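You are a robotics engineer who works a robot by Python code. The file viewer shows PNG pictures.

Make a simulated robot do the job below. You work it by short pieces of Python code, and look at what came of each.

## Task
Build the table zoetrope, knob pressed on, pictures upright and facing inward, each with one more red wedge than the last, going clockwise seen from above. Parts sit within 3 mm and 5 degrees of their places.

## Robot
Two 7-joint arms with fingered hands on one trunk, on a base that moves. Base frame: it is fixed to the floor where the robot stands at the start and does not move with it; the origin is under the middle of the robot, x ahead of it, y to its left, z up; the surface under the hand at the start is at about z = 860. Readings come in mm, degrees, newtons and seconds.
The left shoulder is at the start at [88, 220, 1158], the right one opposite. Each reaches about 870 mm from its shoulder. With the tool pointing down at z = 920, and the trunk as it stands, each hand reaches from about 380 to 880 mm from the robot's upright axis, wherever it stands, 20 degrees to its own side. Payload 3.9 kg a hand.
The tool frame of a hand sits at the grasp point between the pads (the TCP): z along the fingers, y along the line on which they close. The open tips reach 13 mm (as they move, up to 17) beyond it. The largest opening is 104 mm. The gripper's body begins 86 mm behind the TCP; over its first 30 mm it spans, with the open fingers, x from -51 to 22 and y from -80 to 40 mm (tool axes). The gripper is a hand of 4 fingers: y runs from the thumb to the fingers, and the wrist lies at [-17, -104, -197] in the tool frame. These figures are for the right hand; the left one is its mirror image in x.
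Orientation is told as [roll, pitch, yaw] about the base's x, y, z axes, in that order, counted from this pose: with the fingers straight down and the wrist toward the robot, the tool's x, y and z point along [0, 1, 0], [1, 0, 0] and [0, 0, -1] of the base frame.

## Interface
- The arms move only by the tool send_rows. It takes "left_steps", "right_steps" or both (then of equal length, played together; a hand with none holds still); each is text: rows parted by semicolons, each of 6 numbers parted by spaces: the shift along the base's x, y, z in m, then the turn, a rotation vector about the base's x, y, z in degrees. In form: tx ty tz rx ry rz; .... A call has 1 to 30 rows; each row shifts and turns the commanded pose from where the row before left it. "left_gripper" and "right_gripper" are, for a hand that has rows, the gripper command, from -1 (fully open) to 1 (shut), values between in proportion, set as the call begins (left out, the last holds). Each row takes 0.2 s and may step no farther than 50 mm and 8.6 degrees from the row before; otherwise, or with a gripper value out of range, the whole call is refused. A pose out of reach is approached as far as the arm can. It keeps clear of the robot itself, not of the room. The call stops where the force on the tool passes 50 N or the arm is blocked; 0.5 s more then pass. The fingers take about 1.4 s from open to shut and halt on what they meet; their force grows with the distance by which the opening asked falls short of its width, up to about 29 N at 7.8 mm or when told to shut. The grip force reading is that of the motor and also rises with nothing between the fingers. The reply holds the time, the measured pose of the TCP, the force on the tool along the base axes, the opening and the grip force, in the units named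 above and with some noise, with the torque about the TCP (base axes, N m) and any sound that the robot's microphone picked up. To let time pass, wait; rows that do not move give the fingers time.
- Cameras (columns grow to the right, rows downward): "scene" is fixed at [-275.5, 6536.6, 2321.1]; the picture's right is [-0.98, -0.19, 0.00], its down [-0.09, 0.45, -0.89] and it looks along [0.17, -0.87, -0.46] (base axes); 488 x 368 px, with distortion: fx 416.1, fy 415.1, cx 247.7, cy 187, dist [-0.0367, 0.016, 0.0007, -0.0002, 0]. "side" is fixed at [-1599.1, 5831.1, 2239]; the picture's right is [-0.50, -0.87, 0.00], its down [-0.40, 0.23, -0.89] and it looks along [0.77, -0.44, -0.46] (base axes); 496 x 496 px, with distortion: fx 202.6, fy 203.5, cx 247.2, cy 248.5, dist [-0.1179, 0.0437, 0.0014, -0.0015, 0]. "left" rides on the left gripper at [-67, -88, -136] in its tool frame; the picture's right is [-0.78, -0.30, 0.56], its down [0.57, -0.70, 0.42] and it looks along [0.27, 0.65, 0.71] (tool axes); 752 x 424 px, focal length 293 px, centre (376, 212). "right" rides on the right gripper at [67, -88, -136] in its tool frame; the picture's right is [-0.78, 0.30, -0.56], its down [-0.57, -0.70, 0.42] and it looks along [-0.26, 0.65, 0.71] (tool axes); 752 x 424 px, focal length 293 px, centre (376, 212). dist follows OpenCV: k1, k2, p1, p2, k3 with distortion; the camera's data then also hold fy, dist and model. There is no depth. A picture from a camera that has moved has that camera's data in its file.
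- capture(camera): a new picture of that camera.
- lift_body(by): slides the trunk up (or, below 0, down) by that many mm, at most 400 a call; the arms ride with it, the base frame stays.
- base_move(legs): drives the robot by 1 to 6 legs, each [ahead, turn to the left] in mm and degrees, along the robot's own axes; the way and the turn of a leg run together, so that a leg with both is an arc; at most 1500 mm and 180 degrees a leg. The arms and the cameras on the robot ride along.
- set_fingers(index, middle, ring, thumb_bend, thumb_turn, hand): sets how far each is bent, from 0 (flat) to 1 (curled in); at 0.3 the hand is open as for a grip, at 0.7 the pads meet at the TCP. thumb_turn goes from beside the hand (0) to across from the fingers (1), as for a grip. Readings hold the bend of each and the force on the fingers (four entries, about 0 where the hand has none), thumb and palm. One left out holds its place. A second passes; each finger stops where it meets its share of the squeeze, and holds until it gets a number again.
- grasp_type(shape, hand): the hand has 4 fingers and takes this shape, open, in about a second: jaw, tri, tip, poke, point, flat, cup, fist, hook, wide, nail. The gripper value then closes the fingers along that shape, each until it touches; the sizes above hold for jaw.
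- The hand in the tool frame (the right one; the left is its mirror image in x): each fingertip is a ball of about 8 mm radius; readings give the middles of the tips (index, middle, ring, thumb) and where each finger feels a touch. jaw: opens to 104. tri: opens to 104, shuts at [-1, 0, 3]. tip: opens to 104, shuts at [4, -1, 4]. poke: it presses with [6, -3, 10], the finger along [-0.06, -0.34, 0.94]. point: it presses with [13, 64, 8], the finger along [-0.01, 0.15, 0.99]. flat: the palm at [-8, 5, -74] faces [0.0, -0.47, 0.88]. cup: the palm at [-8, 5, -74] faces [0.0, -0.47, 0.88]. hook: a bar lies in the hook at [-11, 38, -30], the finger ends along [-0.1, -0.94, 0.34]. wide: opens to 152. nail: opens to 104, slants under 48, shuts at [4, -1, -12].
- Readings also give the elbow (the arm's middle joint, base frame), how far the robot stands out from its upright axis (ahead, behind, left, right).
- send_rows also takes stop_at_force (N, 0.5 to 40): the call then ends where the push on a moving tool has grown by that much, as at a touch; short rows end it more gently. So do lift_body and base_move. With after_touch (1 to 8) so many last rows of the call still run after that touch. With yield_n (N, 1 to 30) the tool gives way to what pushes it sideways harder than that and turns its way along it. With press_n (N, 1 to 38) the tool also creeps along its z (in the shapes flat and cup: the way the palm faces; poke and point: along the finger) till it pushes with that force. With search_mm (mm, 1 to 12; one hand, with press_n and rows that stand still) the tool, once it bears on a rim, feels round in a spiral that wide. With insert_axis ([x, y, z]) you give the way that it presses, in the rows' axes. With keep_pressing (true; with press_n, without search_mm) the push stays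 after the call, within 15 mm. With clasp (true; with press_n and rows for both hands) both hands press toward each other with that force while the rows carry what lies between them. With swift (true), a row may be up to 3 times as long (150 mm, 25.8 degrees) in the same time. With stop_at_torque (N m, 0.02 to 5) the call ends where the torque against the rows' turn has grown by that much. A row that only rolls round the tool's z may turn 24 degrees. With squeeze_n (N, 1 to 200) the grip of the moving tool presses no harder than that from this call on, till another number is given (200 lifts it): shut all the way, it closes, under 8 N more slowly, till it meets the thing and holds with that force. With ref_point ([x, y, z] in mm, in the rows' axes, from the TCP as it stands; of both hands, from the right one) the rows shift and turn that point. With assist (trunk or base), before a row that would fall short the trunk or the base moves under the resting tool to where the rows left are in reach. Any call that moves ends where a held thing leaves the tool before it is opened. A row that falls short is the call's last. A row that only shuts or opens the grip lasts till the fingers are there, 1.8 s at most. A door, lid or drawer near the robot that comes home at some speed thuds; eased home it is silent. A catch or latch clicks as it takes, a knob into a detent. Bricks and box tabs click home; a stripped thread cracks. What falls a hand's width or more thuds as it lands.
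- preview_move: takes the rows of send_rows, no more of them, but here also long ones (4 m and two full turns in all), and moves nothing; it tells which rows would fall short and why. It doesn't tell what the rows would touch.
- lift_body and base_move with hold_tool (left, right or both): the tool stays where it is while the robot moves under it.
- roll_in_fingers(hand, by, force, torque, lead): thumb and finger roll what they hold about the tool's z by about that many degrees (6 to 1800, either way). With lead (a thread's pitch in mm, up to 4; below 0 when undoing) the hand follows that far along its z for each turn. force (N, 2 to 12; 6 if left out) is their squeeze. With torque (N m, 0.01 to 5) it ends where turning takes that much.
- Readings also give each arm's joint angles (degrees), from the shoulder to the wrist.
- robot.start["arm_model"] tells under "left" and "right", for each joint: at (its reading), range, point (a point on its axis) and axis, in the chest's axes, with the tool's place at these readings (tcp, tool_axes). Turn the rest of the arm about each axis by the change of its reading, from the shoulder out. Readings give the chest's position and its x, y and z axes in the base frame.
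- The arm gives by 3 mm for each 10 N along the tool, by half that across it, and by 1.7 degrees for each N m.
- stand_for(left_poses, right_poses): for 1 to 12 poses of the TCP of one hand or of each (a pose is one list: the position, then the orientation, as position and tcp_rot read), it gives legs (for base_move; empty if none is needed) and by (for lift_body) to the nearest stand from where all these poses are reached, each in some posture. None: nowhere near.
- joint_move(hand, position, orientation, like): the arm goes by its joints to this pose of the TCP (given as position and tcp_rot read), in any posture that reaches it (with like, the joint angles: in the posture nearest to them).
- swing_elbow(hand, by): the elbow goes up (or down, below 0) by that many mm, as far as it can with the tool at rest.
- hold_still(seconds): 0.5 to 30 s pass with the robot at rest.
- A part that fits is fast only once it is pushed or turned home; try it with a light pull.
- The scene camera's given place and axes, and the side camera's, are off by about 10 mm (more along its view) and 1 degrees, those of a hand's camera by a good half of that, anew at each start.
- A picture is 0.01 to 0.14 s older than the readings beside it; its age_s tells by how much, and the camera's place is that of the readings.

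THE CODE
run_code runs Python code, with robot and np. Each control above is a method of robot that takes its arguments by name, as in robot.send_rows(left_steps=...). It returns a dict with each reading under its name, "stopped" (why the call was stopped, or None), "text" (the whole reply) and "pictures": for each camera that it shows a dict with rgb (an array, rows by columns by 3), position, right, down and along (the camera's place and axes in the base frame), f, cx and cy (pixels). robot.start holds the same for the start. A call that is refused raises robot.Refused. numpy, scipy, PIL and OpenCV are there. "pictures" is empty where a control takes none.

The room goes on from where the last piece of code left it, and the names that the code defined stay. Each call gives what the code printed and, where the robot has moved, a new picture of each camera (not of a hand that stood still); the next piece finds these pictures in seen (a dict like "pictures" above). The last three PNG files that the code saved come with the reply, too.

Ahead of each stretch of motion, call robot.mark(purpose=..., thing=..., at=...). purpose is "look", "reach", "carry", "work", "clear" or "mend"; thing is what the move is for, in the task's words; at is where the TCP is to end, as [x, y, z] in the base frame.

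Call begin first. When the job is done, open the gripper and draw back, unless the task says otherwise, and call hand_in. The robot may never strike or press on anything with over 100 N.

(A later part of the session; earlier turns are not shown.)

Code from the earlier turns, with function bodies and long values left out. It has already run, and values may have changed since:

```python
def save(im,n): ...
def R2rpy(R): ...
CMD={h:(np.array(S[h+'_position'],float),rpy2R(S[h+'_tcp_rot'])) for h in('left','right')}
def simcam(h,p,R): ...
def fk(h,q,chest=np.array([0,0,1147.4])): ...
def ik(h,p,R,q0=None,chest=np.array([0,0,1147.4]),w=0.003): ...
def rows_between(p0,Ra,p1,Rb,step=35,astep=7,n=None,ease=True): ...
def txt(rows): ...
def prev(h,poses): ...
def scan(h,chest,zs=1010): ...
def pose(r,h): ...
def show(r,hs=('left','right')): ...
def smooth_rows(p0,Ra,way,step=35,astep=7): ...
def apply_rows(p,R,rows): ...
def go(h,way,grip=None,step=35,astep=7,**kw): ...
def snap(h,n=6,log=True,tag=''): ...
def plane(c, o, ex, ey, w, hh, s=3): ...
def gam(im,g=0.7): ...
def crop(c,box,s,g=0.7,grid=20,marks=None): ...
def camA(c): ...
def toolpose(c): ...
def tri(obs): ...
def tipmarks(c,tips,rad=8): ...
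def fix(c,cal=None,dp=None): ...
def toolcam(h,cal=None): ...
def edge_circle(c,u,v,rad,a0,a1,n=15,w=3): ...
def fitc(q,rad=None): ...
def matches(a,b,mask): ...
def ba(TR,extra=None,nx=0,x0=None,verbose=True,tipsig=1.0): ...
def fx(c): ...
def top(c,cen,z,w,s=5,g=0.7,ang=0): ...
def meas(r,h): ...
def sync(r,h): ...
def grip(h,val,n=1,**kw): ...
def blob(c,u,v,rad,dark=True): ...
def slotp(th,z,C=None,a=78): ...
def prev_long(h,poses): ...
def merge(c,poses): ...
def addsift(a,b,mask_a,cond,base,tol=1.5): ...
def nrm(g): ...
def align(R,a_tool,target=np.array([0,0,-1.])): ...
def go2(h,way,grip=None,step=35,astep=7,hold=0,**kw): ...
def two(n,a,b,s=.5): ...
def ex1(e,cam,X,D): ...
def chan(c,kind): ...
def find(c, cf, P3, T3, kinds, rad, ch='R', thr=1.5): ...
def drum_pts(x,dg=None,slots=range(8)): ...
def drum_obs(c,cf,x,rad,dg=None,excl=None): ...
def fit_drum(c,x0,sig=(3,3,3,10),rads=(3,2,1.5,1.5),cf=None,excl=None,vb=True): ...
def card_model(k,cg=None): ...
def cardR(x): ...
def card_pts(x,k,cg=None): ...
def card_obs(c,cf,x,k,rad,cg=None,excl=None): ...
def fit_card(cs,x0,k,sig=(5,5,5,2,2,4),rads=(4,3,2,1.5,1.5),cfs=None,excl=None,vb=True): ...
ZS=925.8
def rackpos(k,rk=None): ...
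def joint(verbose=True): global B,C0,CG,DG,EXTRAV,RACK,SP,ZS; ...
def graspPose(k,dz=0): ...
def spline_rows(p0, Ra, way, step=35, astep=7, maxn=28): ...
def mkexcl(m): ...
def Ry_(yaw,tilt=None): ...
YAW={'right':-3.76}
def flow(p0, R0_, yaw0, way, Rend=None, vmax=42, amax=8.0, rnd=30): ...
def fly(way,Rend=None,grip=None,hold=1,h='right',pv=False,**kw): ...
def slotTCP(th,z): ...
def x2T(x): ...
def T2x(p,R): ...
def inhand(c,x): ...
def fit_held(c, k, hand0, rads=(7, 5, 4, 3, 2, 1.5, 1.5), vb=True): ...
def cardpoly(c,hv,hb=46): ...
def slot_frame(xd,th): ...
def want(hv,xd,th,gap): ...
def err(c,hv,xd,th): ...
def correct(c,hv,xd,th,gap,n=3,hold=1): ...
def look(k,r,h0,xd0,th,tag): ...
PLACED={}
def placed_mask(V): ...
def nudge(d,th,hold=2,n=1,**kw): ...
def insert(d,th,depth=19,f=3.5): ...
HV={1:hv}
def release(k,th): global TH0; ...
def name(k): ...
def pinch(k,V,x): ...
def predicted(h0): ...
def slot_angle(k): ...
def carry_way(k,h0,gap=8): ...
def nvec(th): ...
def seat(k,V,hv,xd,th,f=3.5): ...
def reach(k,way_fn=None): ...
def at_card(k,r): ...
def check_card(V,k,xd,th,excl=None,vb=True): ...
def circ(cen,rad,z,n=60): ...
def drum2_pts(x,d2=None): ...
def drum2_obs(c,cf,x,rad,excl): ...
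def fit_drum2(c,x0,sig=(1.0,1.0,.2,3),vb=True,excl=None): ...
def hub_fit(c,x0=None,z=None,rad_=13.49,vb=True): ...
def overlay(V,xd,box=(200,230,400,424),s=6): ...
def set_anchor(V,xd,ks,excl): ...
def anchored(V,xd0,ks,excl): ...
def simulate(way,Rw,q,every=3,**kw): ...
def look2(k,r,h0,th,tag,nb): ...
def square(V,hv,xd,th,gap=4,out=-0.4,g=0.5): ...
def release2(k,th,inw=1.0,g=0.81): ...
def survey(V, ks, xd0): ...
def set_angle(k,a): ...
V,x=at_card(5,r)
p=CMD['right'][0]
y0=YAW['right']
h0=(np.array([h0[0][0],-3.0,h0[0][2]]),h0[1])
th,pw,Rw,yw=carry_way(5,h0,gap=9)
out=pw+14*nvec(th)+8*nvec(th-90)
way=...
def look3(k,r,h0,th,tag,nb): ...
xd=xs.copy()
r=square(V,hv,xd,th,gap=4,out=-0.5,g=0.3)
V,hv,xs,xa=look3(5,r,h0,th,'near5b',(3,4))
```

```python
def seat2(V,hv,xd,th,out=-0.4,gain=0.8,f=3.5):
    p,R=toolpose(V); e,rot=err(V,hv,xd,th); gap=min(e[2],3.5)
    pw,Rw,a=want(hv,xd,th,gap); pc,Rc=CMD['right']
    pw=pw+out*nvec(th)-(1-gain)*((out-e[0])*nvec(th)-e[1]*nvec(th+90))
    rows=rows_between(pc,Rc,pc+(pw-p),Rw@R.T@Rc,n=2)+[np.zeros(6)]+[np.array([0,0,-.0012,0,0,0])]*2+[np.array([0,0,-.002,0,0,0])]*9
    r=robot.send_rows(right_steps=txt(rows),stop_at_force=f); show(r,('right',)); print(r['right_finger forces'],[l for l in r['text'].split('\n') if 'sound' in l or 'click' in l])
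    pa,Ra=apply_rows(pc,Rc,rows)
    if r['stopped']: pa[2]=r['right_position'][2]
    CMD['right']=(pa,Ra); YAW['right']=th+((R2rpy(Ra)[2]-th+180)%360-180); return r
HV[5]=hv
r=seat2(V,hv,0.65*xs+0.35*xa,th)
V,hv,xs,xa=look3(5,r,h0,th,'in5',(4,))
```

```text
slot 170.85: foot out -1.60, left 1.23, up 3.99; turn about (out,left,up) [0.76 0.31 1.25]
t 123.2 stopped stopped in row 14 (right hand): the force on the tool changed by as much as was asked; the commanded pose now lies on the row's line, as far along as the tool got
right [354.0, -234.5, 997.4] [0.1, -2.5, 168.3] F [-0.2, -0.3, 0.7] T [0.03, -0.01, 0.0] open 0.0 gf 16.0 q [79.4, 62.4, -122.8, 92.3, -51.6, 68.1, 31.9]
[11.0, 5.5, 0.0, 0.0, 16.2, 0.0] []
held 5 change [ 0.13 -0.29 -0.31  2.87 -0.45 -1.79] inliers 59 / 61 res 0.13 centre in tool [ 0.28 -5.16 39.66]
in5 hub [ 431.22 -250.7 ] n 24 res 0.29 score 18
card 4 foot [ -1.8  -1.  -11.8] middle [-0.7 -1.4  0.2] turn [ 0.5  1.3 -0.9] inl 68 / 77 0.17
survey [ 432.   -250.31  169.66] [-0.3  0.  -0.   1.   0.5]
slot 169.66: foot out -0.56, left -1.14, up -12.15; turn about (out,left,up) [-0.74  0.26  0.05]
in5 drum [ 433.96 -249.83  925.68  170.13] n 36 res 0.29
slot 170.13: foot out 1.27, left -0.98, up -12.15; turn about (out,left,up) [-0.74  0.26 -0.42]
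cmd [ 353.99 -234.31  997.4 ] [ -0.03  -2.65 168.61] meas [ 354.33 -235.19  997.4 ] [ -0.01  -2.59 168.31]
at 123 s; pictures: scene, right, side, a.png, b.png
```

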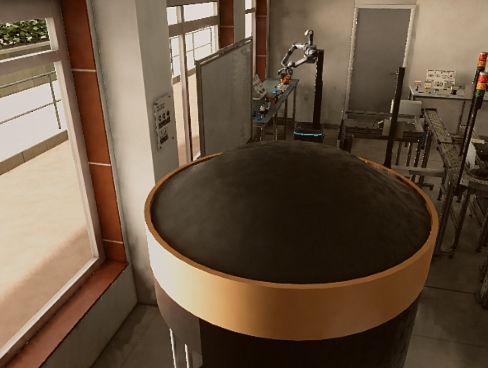

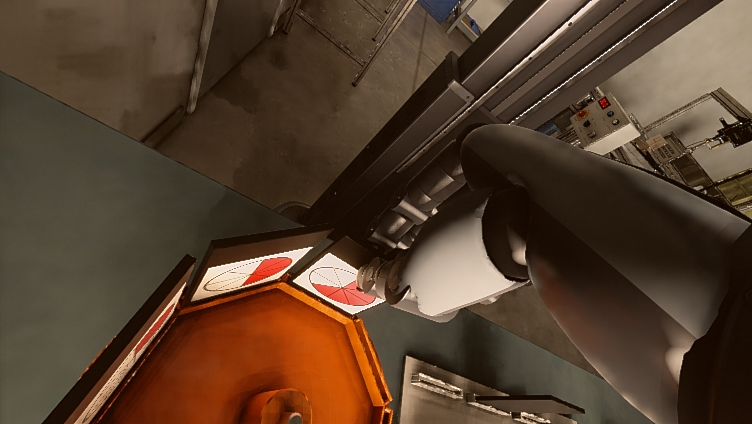

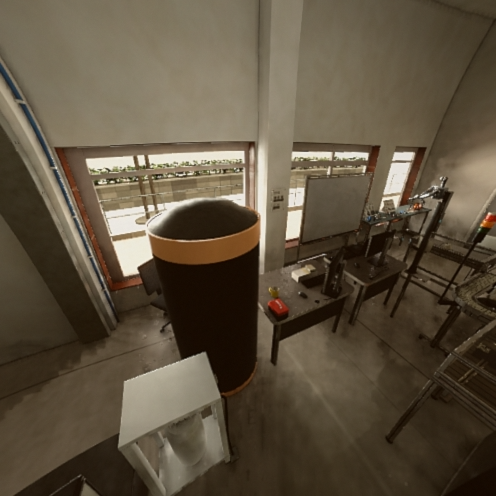

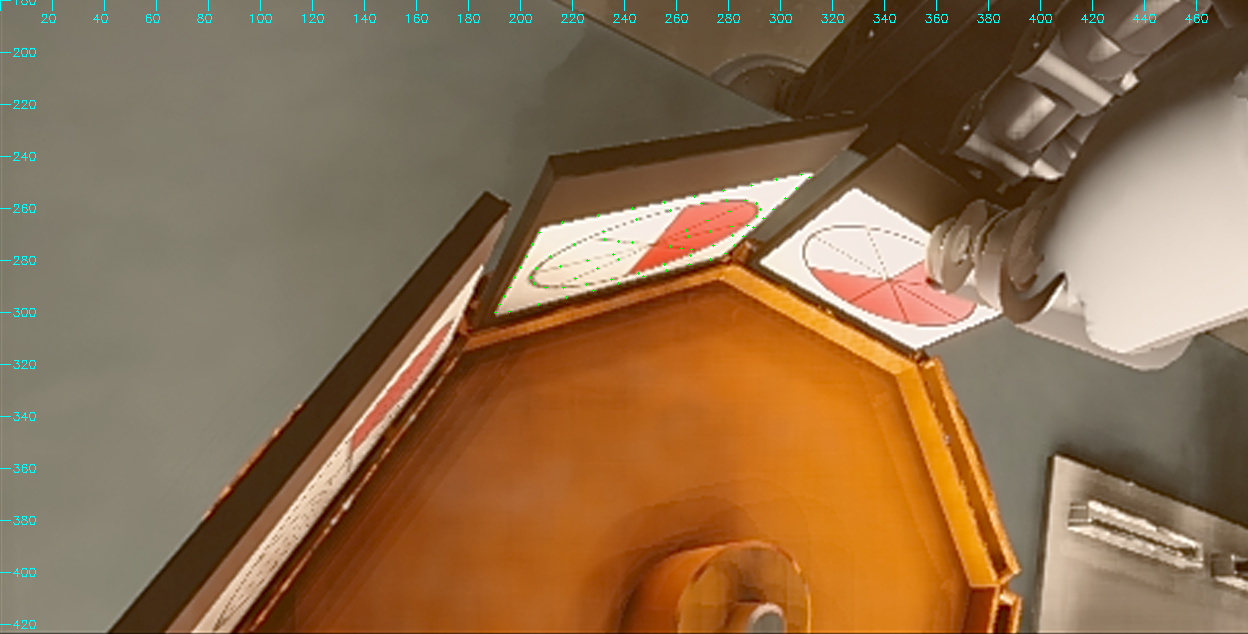

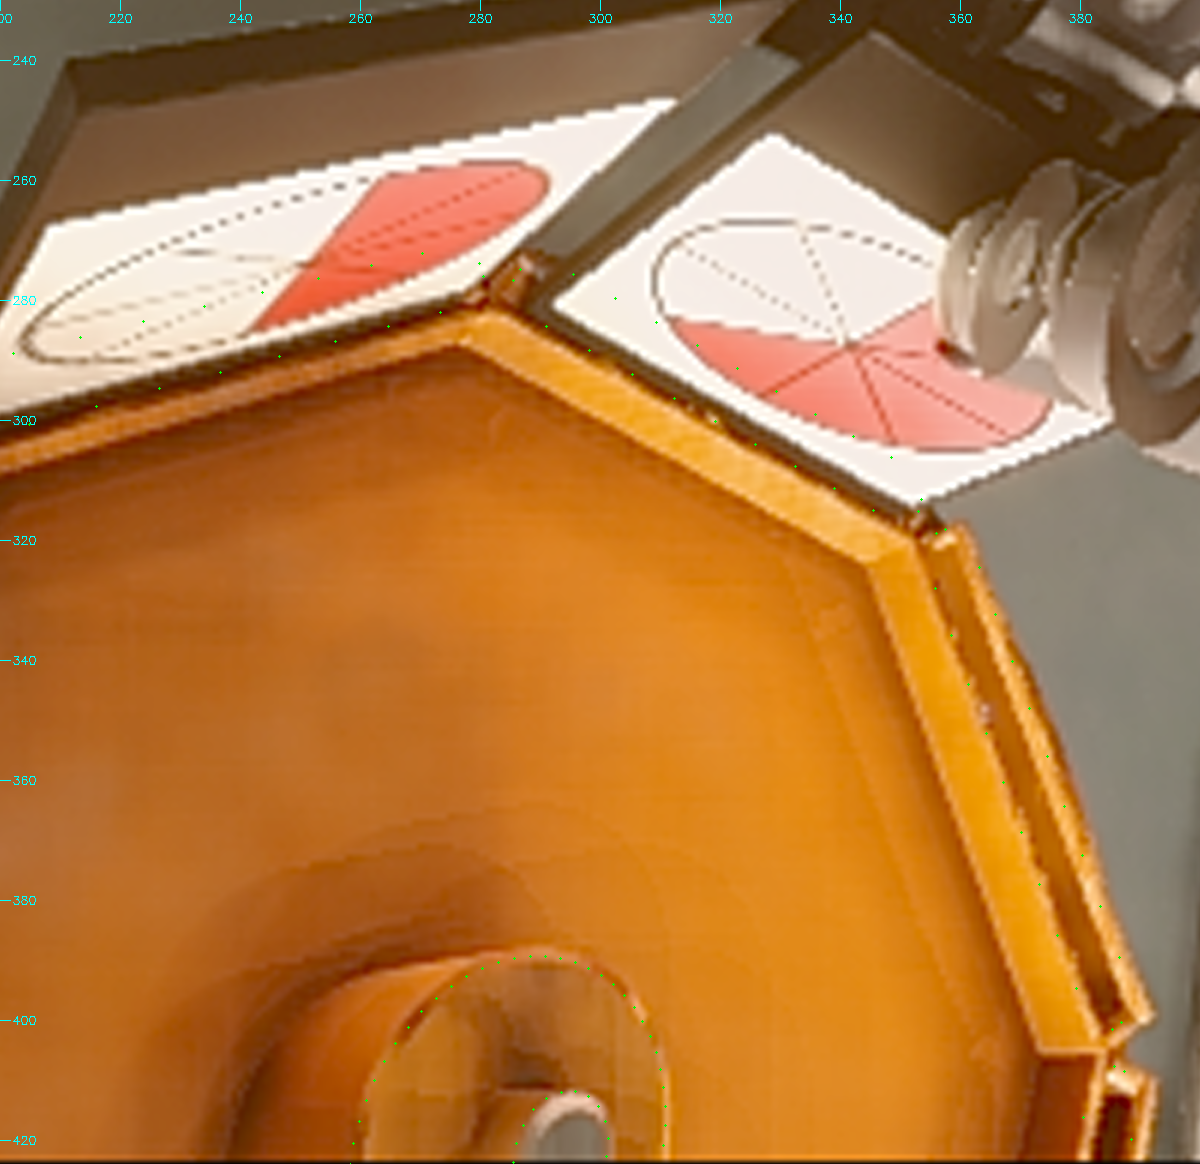

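```python
r,V=release2(5,169.8,inw=0.6)
y=hub_fit(V); xd=survey(V,(4,5),np.r_[y,ZS,169.8]); set_angle(5,xd[3]); print(PLACED)
assert max(r['right_finger forces'])<0.5
way=reach(6); fly(way,pv=True,amax=8.5)
```

```text
t 125.1 stopped None
right [354.9, -235.0, 997.5] [0.1, -2.5, 168.4] F [-0.5, 0.0, 0.4] T [0.02, -0.02, 0.02] open 8.6 gf 0.2 q [79.3, 62.3, -122.8, 92.1, -51.6, 68.0, 31.8]
[[7.6, 13.6, 4.6], [-10.8, 13.1, 3.9], [-29.7, -7.0, -53.4], [0.0, -14.0, 3.6]] [0.0, 0.0, 0.0, 0.0, 0.0, 0.1]
rel5 hub [ 432.51 -250.84] n 21 res 0.44 score 11
card 4 foot [ -1.5  -0.6 -11.6] middle [-0.5 -0.2  0.4] turn [-0.5  1.2 -0.3] inl 66 / 75 0.16
card 5 foot [ -0.7  -2.3 -11.2] middle [-0.2 -1.1  0.8] turn [-1.4  0.6 -0.2] inl 49 / 52 0.16
survey [ 432.66 -249.95  169.47] [-0.1  0.8  0.1  0.3 -1.6  0.2  0.2  1.1]
{1: np.float64(-10.527805346987407), 2: np.float64(-55.52780534698741), 3: np.float64(-100.5278053469874), 4: np.float64(214.4721946530126), 5: np.float64(169.4721946530126)}
27 rows: every row is in reach
at 125 s; pictures: scene, right, side, a.png
```

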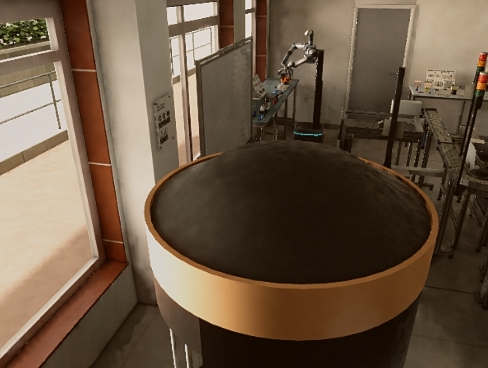

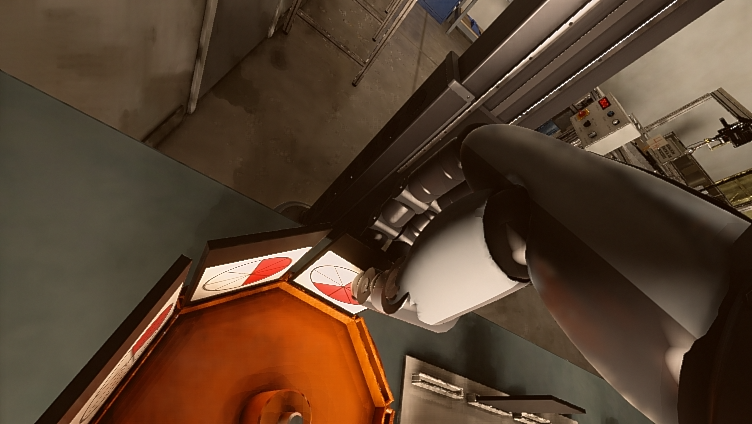

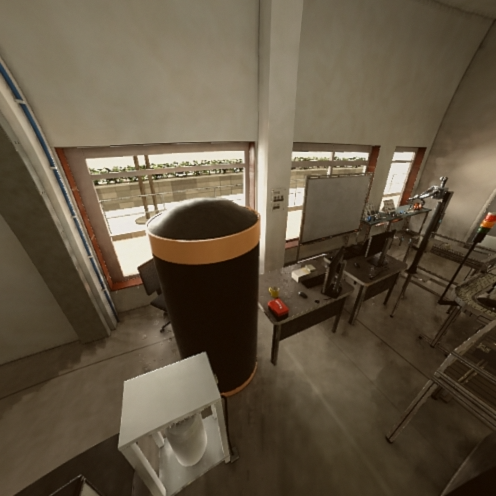

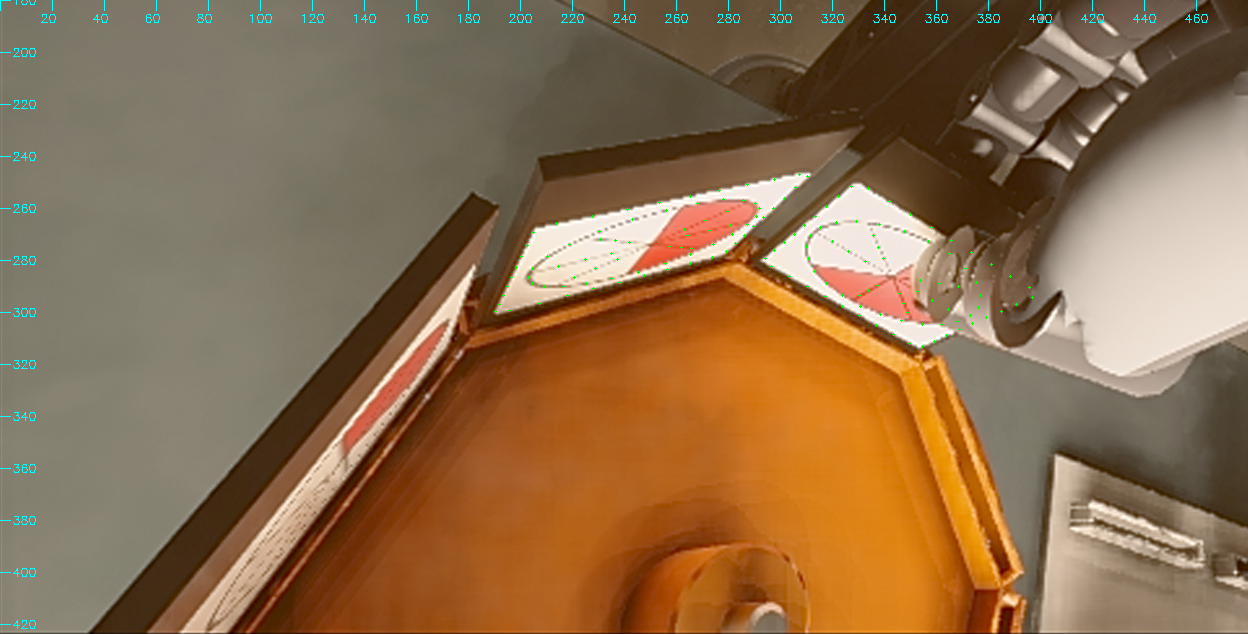

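```python
r=fly(way,grip=0.42,hold=2,amax=8.5)
V,x=at_card(6,r)
it=inhand(V,x)[0]; assert abs(it[0]+1)<4 and abs(it[1]+2.75)<4 and abs(it[2]-41.5)<4
r,h0=pinch(6,V,x); h0=(np.array([h0[0][0],-3.0,h0[0][2]]),h0[1])
YPRED=np.array([0.2,-.7,-.4,2.9,-0.7,2.0])
th,pw,Rw,yw=carry_way(6,h0,gap=9); p=CMD['right'][0]; y0=YAW['right']; print(th,pw,yw)
out=pw+14*nvec(th)+8*nvec(th-90)
way=[(p+[0,0,48],y0),(np.r_[out[:2],1042],yw),(np.r_[pw[:2],1030],yw),(pw,yw)]
fly(way,Rend=Rw,pv=True,amax=8.5,rnd=16); simulate(way,Rw,r['right_joint angles'],amax=8.5,rnd=16)
```

```text
t 130.8 stopped None
right [468.6, -70.0, 990.0] [0.2, 0.0, -3.6] F [0.2, 0.0, 0.3] T [-0.01, -0.02, 0.0] open 26.8 gf 0.1 q [73.0, 48.6, -116.7, 118.9, 15.1, -66.1, 124.2]
cmd [468.4 -70.1 992.6] [-0.   0.  -3.8] [0.0, 0.0, 0.1, 0.1, 0.0, 0.1]
card 6 [466.07 -71.03 951.22  -0.13  -0.02  -3.72] sd [0.17 0.14 0.31 0.35 0.18 0.39] n [47] res 0.18
expected [465.58 -70.87 951.13  -0.06  -0.12  -3.8 ] in tool [-1.34 -2.42 39.31]
shift [ 0.5 -0.2  0.1]
t 133.5 stopped None
right [467.6, -68.7, 990.6] [0.3, 0.0, -3.6] F [0.3, -0.1, 1.0] T [0.02, -0.02, -0.04] open 0.1 gf 15.7 q [72.9, 48.7, -116.6, 118.9, 15.0, -66.1, 124.3]
[11.1, 6.0, 0.1, 0.0, 16.9, 0.0] [[6.6, 1.8, 5.5], [-11.1, 2.3, 3.1], None, [-0.1, -2.0, 3.9]]
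in tool [-1.93 -1.88 39.87]
124.4721946530126 [ 385.11286467 -183.89049809 1018.25819465] 126.64937242038269
21 rows: every row is in reach
0 [ 469.  -70. 1003.] [-0.  0. -4.] [  74.   50. -116.  121.   17.  -67.  123.] 0.0
3 [ 459.  -81. 1041.] [ 0. -0. 11.] [  79.   60. -119.  128.   12.  -56.  112.] 0.0
6 [ 443. -100. 1041.] [ 0. -1. 36.] [  81.   70. -124.  127.   -0.  -32.   97.] 0.0
9 [ 427. -119. 1041.] [ 1. -1. 61.] [  84.   74. -129.  122.   -8.   -6.   83.] 0.0
12 [ 410. -137. 1042.] [ 1. -2. 86.] [  87.   74. -131.  114.  -15.   18.   71.] 0.0
15 [ 394. -156. 1042.] [  1.  -3. 111.] [  89.   70. -132.  106.  -21.   39.   59.] 0.0
18 [ 385. -184. 1026.] [  1.  -3. 127.] [  88.   66. -133.   99.  -25.   49.   49.] 0.0
19 [ 385. -184. 1018.] [  1.  -3. 127.] [  87.   66. -133.   98.  -25.   48.   49.] 0.0
at 134 s; pictures: scene, right, side, b.png
```

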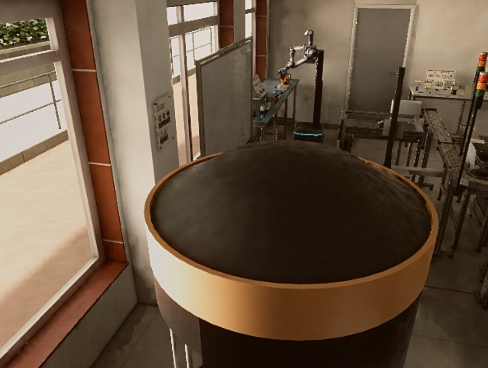

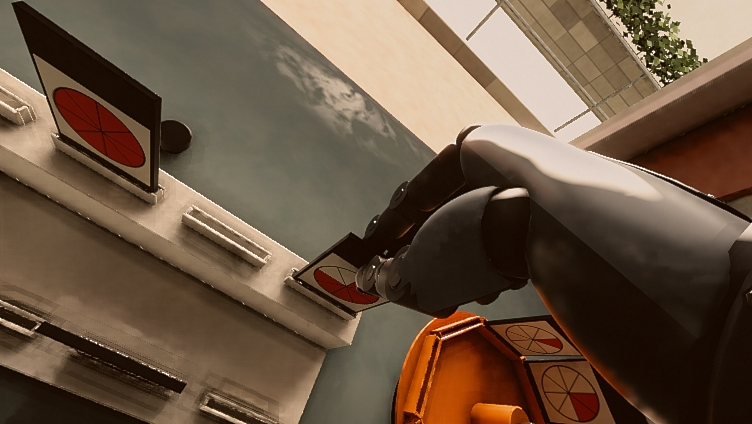

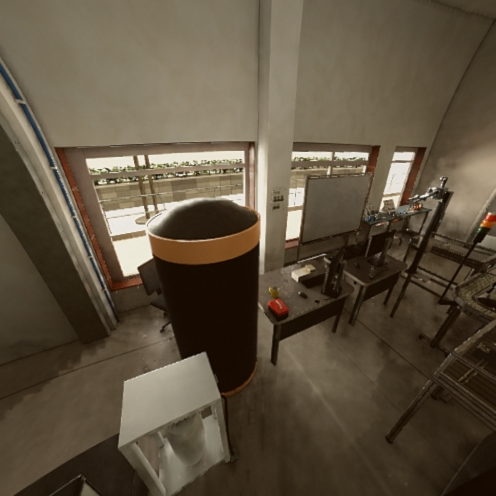

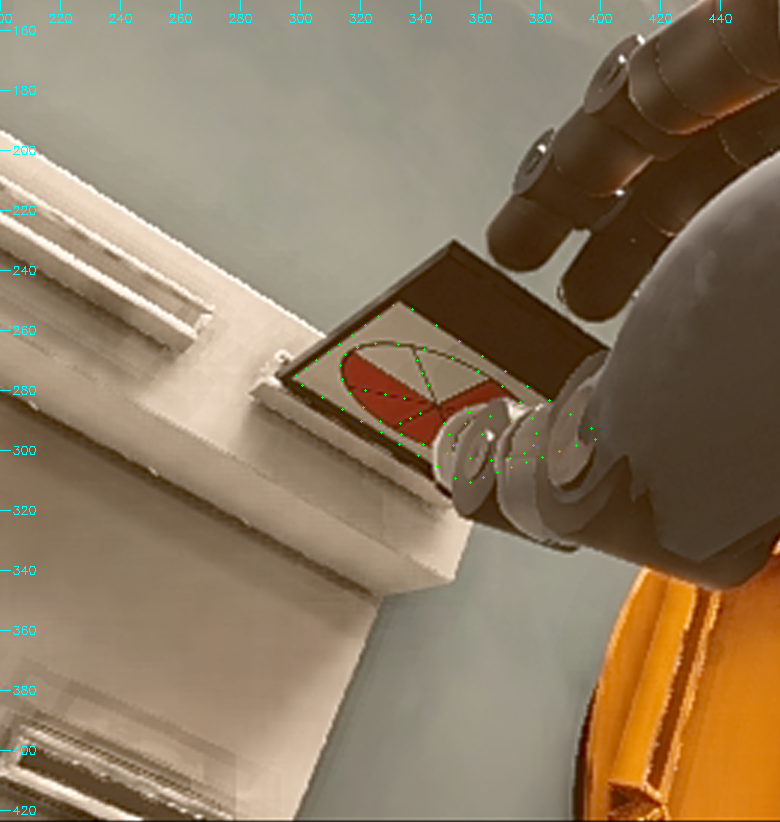

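```python
robot.mark(purpose='carry',thing=name(6),at=[float(v) for v in (pw-[0,0,21]).round()])
r=fly(way,Rend=Rw,amax=8.5,rnd=16,hold=4)
V,hv,xs,xa=look3(6,r,h0,th,'near6',(4,5))
```

```text
t 138.6 stopped None
right [385.1, -185.3, 1014.6] [1.2, -2.9, 126.5] F [0.4, -0.2, -0.3] T [0.0, 0.0, 0.02] open 0.1 gf 15.8 q [79.9, 67.3, -124.2, 96.7, -31.2, 50.5, 52.9]
cmd [ 385.1 -183.9 1018.3] [  1.2  -2.9 126.6] [10.5, 6.0, 0.0, 0.1, 16.6, 0.0]
held 6 change [ 0.58 -0.14 -0.42  1.13 -1.76 -0.48] inliers 55 / 59 res 0.12 centre in tool [-2.49 -3.84 39.35]
near6 hub [ 432.27 -251.51] n 20 res 0.3 score 13
card 4 foot [ -1.9   0.6 -11.8] middle [-0.8  0.5  0.2] turn [0.1 1.4 0.2] inl 45 / 58 0.25
card 5 foot [ -1.3  -1.6 -11.3] middle [-0.7 -0.6  0.7] turn [-1.1  0.7  0.3] inl 55 / 70 0.21
survey [ 433.01 -250.73  124.67] [-0.2  0.9 -0.   0.2 -1.5  0.2  0.9  1. ]
slot 124.67: foot out 4.01, left -1.57, up 5.93; turn about (out,left,up) [-1.03 -1.87  2.05]
near6 drum [ 434.73 -250.16  925.92  124.82] n 59 res 0.44
slot 124.82: foot out 4.53, left -0.06, up 5.93; turn about (out,left,up) [-1.03 -1.87  1.9 ]
cmd [ 385.11 -183.89 1018.26] [  1.18  -2.88 126.65] meas [ 386.56 -185.   1015.07] [  1.23  -2.93 126.46]
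at 139 s; pictures: scene, right, side, a.png, b.png
```

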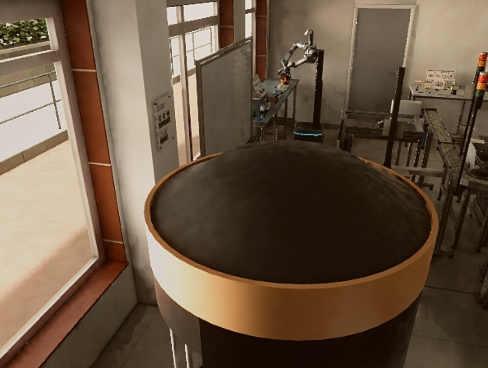

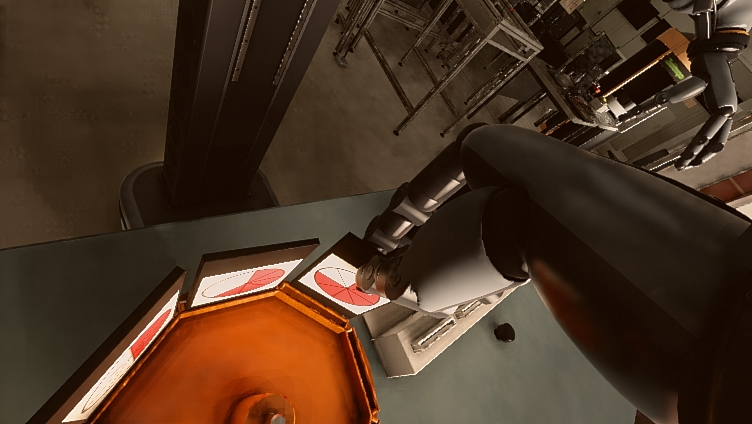

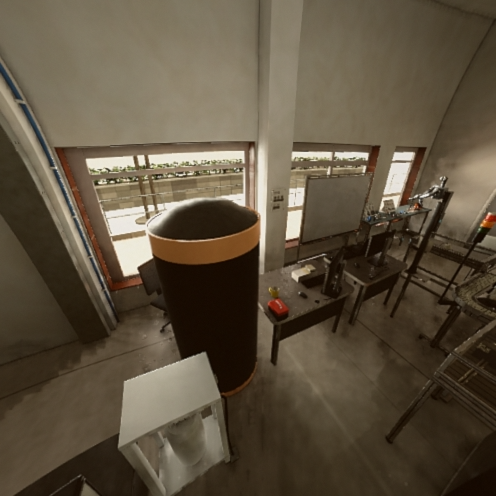

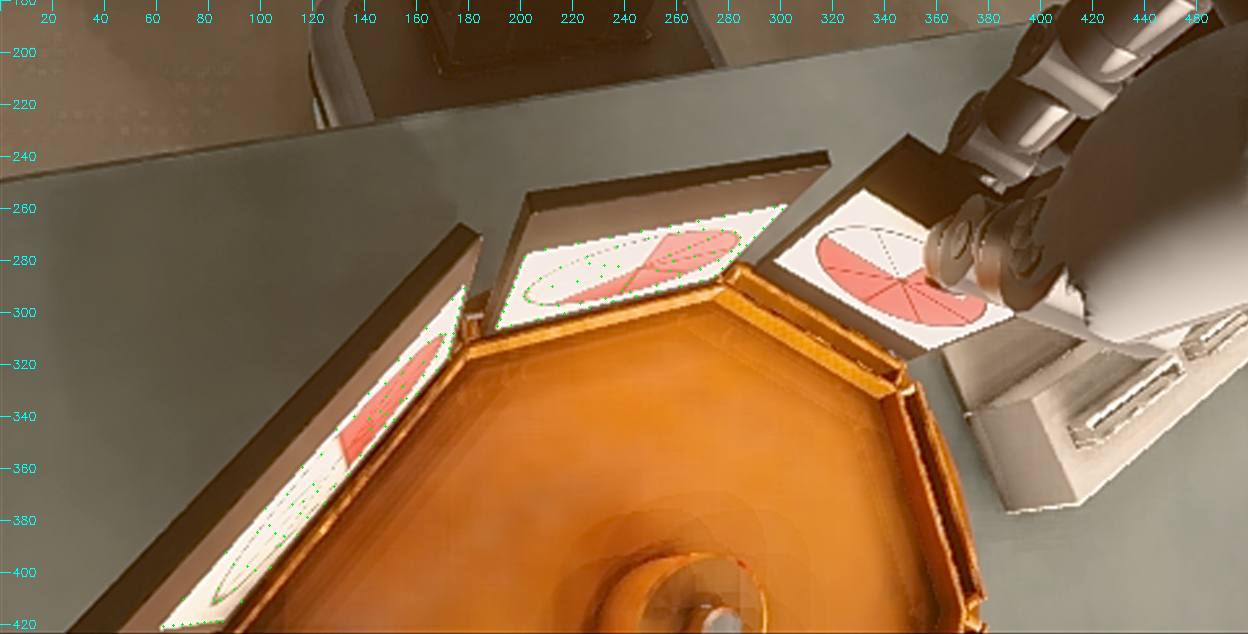

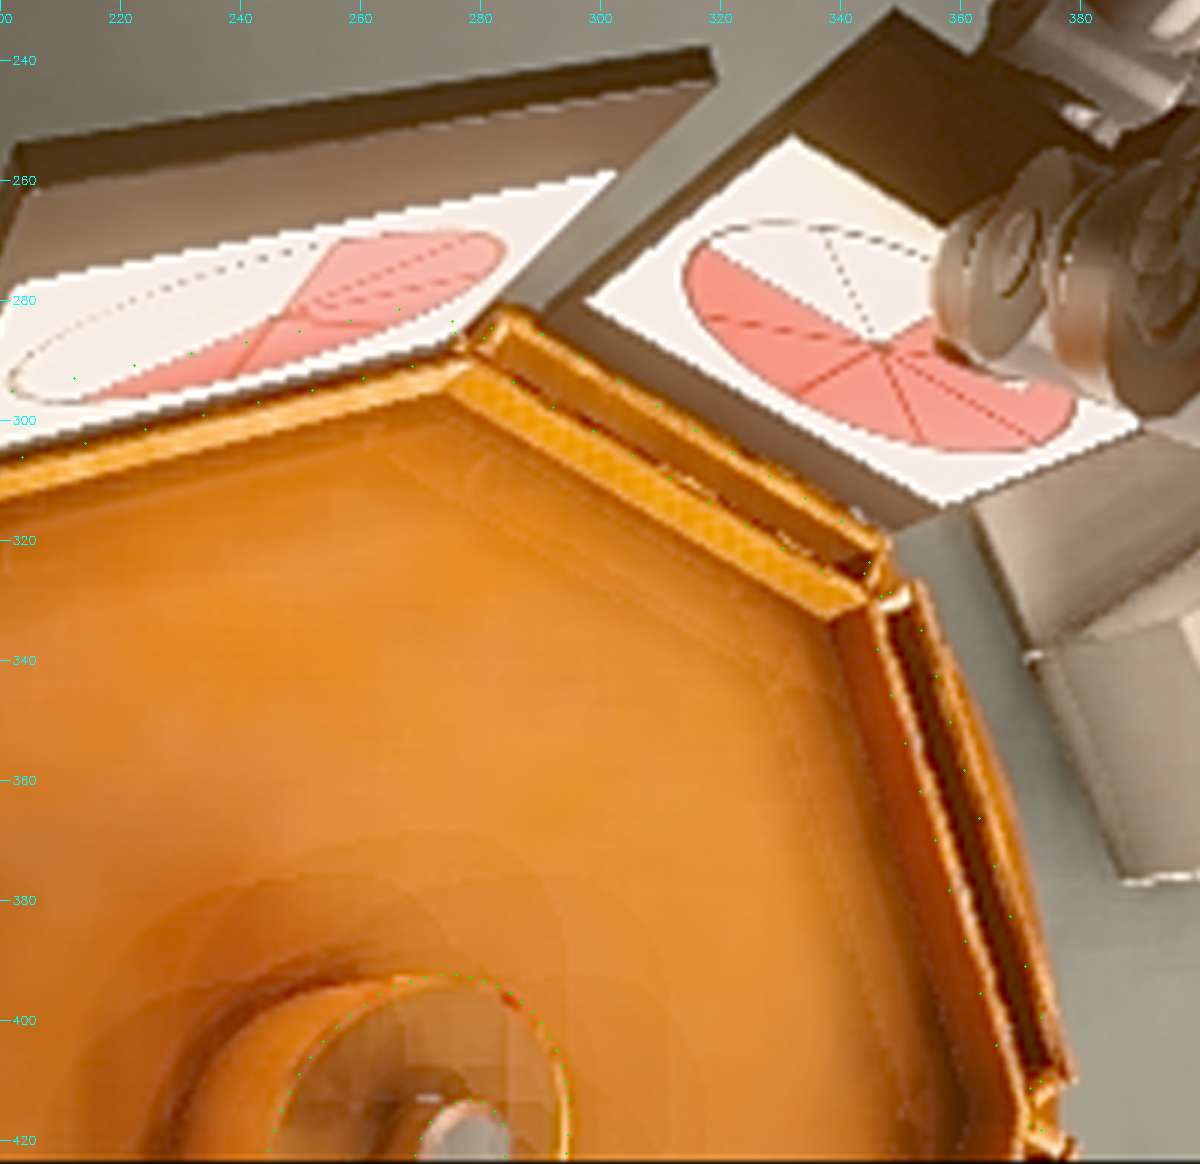

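```python
xd=0.5*(xs+xa)
p,R=toolpose(V); e,rot=err(V,hv,xd,th); pw,Rw,a=want(hv,xd,th,5.5); pw=pw-0.5*nvec(th)+0.9*nvec(th)   # the arm overshoots by about 1 mm
pc,Rc=CMD['right']; rows=rows_between(pc,Rc,pc+(pw-p)+[0,0,-1.0],Rw@R.T@Rc,n=3)+[np.zeros(6)]*3
r=robot.send_rows(right_steps=txt(rows)); CMD['right']=apply_rows(pc,Rc,rows); show(r,('right',))
V,hv,xs,xa=look3(6,r,h0,th,'near6b',(4,5))
```

```text
slot 124.75: foot out 4.27, left -0.82, up 5.93; turn about (out,left,up) [-1.03 -1.87  1.97]
t 139.9 stopped None
right [386.9, -186.4, 1016.3] [2.1, -0.8, 124.4] F [0.7, 0.2, -1.4] T [0.0, 0.03, -0.01] open 0.1 gf 16.3 q [81.3, 67.5, -125.3, 97.8, -32.5, 48.4, 56.5]
held 6 change [ 0.68 -0.22 -0.26  1.66 -0.45 -0.43] inliers 59 / 60 res 0.13 centre in tool [-1.56 -4.27 39.52]
near6b hub [ 432.43 -250.12] n 26 res 0.25 score 20
card 4 foot [ -1.    1.1 -11.9] middle [0.2 0.8 0.1] turn [0.3 1.4 0.3] inl 50 / 60 0.26
card 5 foot [ -0.9  -0.5 -11.4] middle [-0.3  0.3  0.6] turn [-1.   0.8  0.4] inl 56 / 66 0.21
survey [ 432.59 -249.96  124.82] [ 0.1  1.1 -0.1  0.2 -1.3  0.1  0.2  0.2]
slot 124.82: foot out -1.76, left 1.97, up 5.90; turn about (out,left,up) [ 1.19  0.76 -0.09]
near6b drum [ 434.32 -249.6   925.85  124.66] n 56 res 0.45
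slot 124.66: foot out -1.08, left 3.80, up 5.90; turn about (out,left,up) [1.19 0.77 0.07]
cmd [ 386.29 -184.4  1016.87] [  2.24  -1.03 124.64] meas [ 386.79 -186.02 1015.22] [  2.17  -0.84 124.48]
at 140 s; pictures: scene, side, a.png, b.png
```

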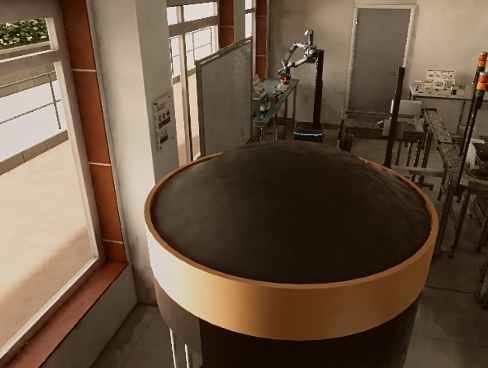

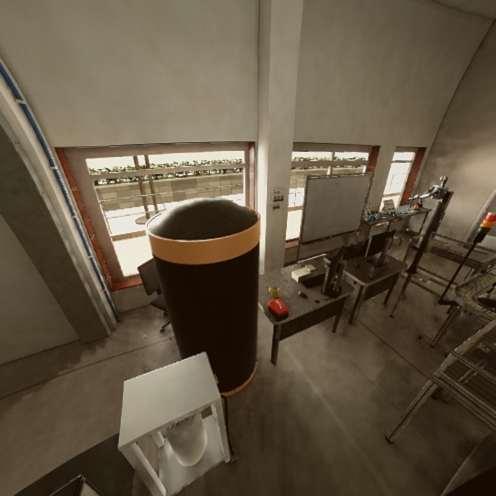

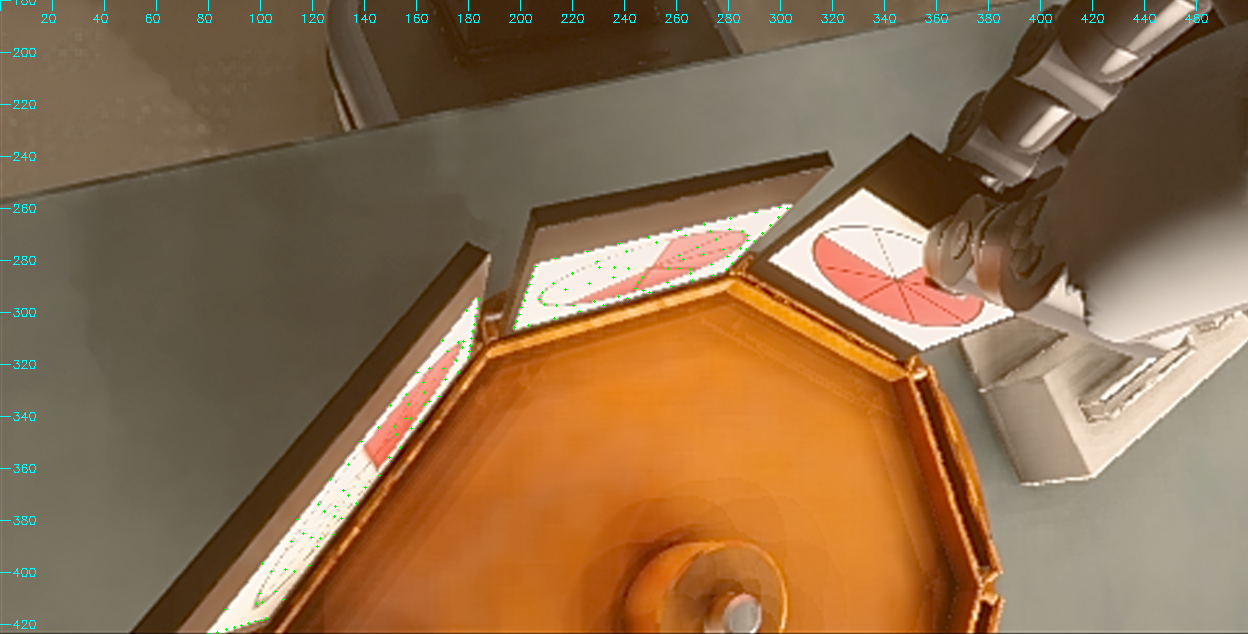

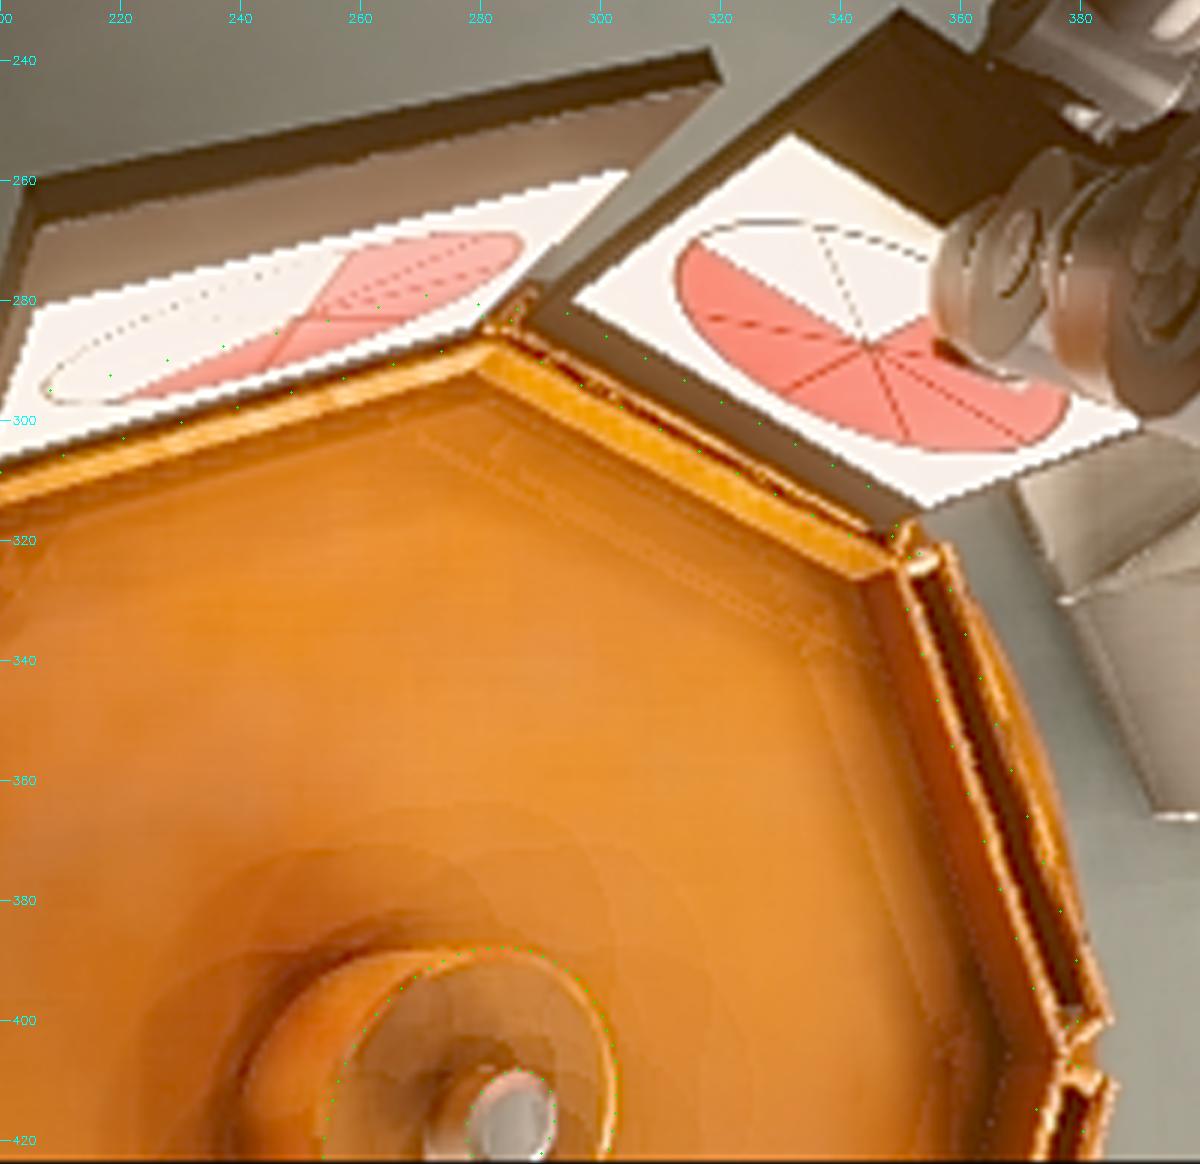

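```python
xd=0.5*(xs+xa)
def square2(V,hv,xd,th,gap=4.5,out=-0.5,gain=0.8):
    p,R=toolpose(V); e,rot=err(V,hv,xd,th); pw,Rw,a=want(hv,xd,th,gap); pc,Rc=CMD['right']
    pw=pw+out*nvec(th)-(1-gain)*((out-e[0])*nvec(th)-e[1]*nvec(th+90))
    rows=rows_between(pc,Rc,pc+(pw-p),Rw@R.T@Rc,n=3)+[np.zeros(6)]*2
    r=robot.send_rows(right_steps=txt(rows)); CMD['right']=apply_rows(pc,Rc,rows); show(r,('right',)); print(r['right_finger forces']); YAW['right']=th+((R2rpy(CMD['right'][1])[2]-th+180)%360-180); return r
r=square2(V,hv,xd,th,gap=5)
V,hv,xs,xa=look3(6,r,h0,th,'near6c',(4,5))
```

```text
slot 124.74: foot out -1.42, left 2.89, up 5.90; turn about (out,left,up) [ 1.19  0.76 -0.01]
t 141.0 stopped None
right [387.5, -184.6, 1013.0] [1.3, -2.1, 124.4] F [-0.1, 0.6, 0.7] T [0.0, -0.04, -0.03] open 0.1 gf 16.5 q [79.9, 67.8, -124.3, 97.2, -31.4, 48.7, 54.4]
[10.4, 5.9, 0.0, 0.0, 16.4, 0.1]
held 6 change [ 0.67 -0.22 -0.27  1.7  -0.41 -0.44] inliers 58 / 60 res 0.13 centre in tool [-1.54 -4.29 39.51]
near6c hub [ 432.27 -250.89] n 24 res 0.18 score 20
card 4 foot [ -1.4  -0.4 -12.1] middle [-0.3 -0.5 -0.1] turn [0.1 1.4 0.2] inl 44 / 53 0.24
card 5 foot [ -0.4  -1.6 -11.4] middle [ 0.3 -0.8  0.5] turn [-1.   0.8  0.4] inl 56 / 67 0.22
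survey [ 432.18 -249.72  124.67] [-0.1  0.6  0.1  0.4 -1.3  0.3 -0.1  1.5]
slot 124.67: foot out 0.13, left -1.11, up 4.04; turn about (out,left,up) [ 0.21 -0.44  0.01]
near6c drum [ 433.85 -249.34  925.91  124.9 ] n 57 res 0.41
slot 124.90: foot out 0.77, left 0.16, up 4.04; turn about (out,left,up) [ 0.21 -0.44 -0.22]
cmd [ 386.97 -184.39 1015.99] [  1.04  -1.8  124.68] meas [ 387.82 -184.62 1013.38] [  1.15  -2.09 124.43]
at 141 s; pictures: scene, side, a.png, b.png
```

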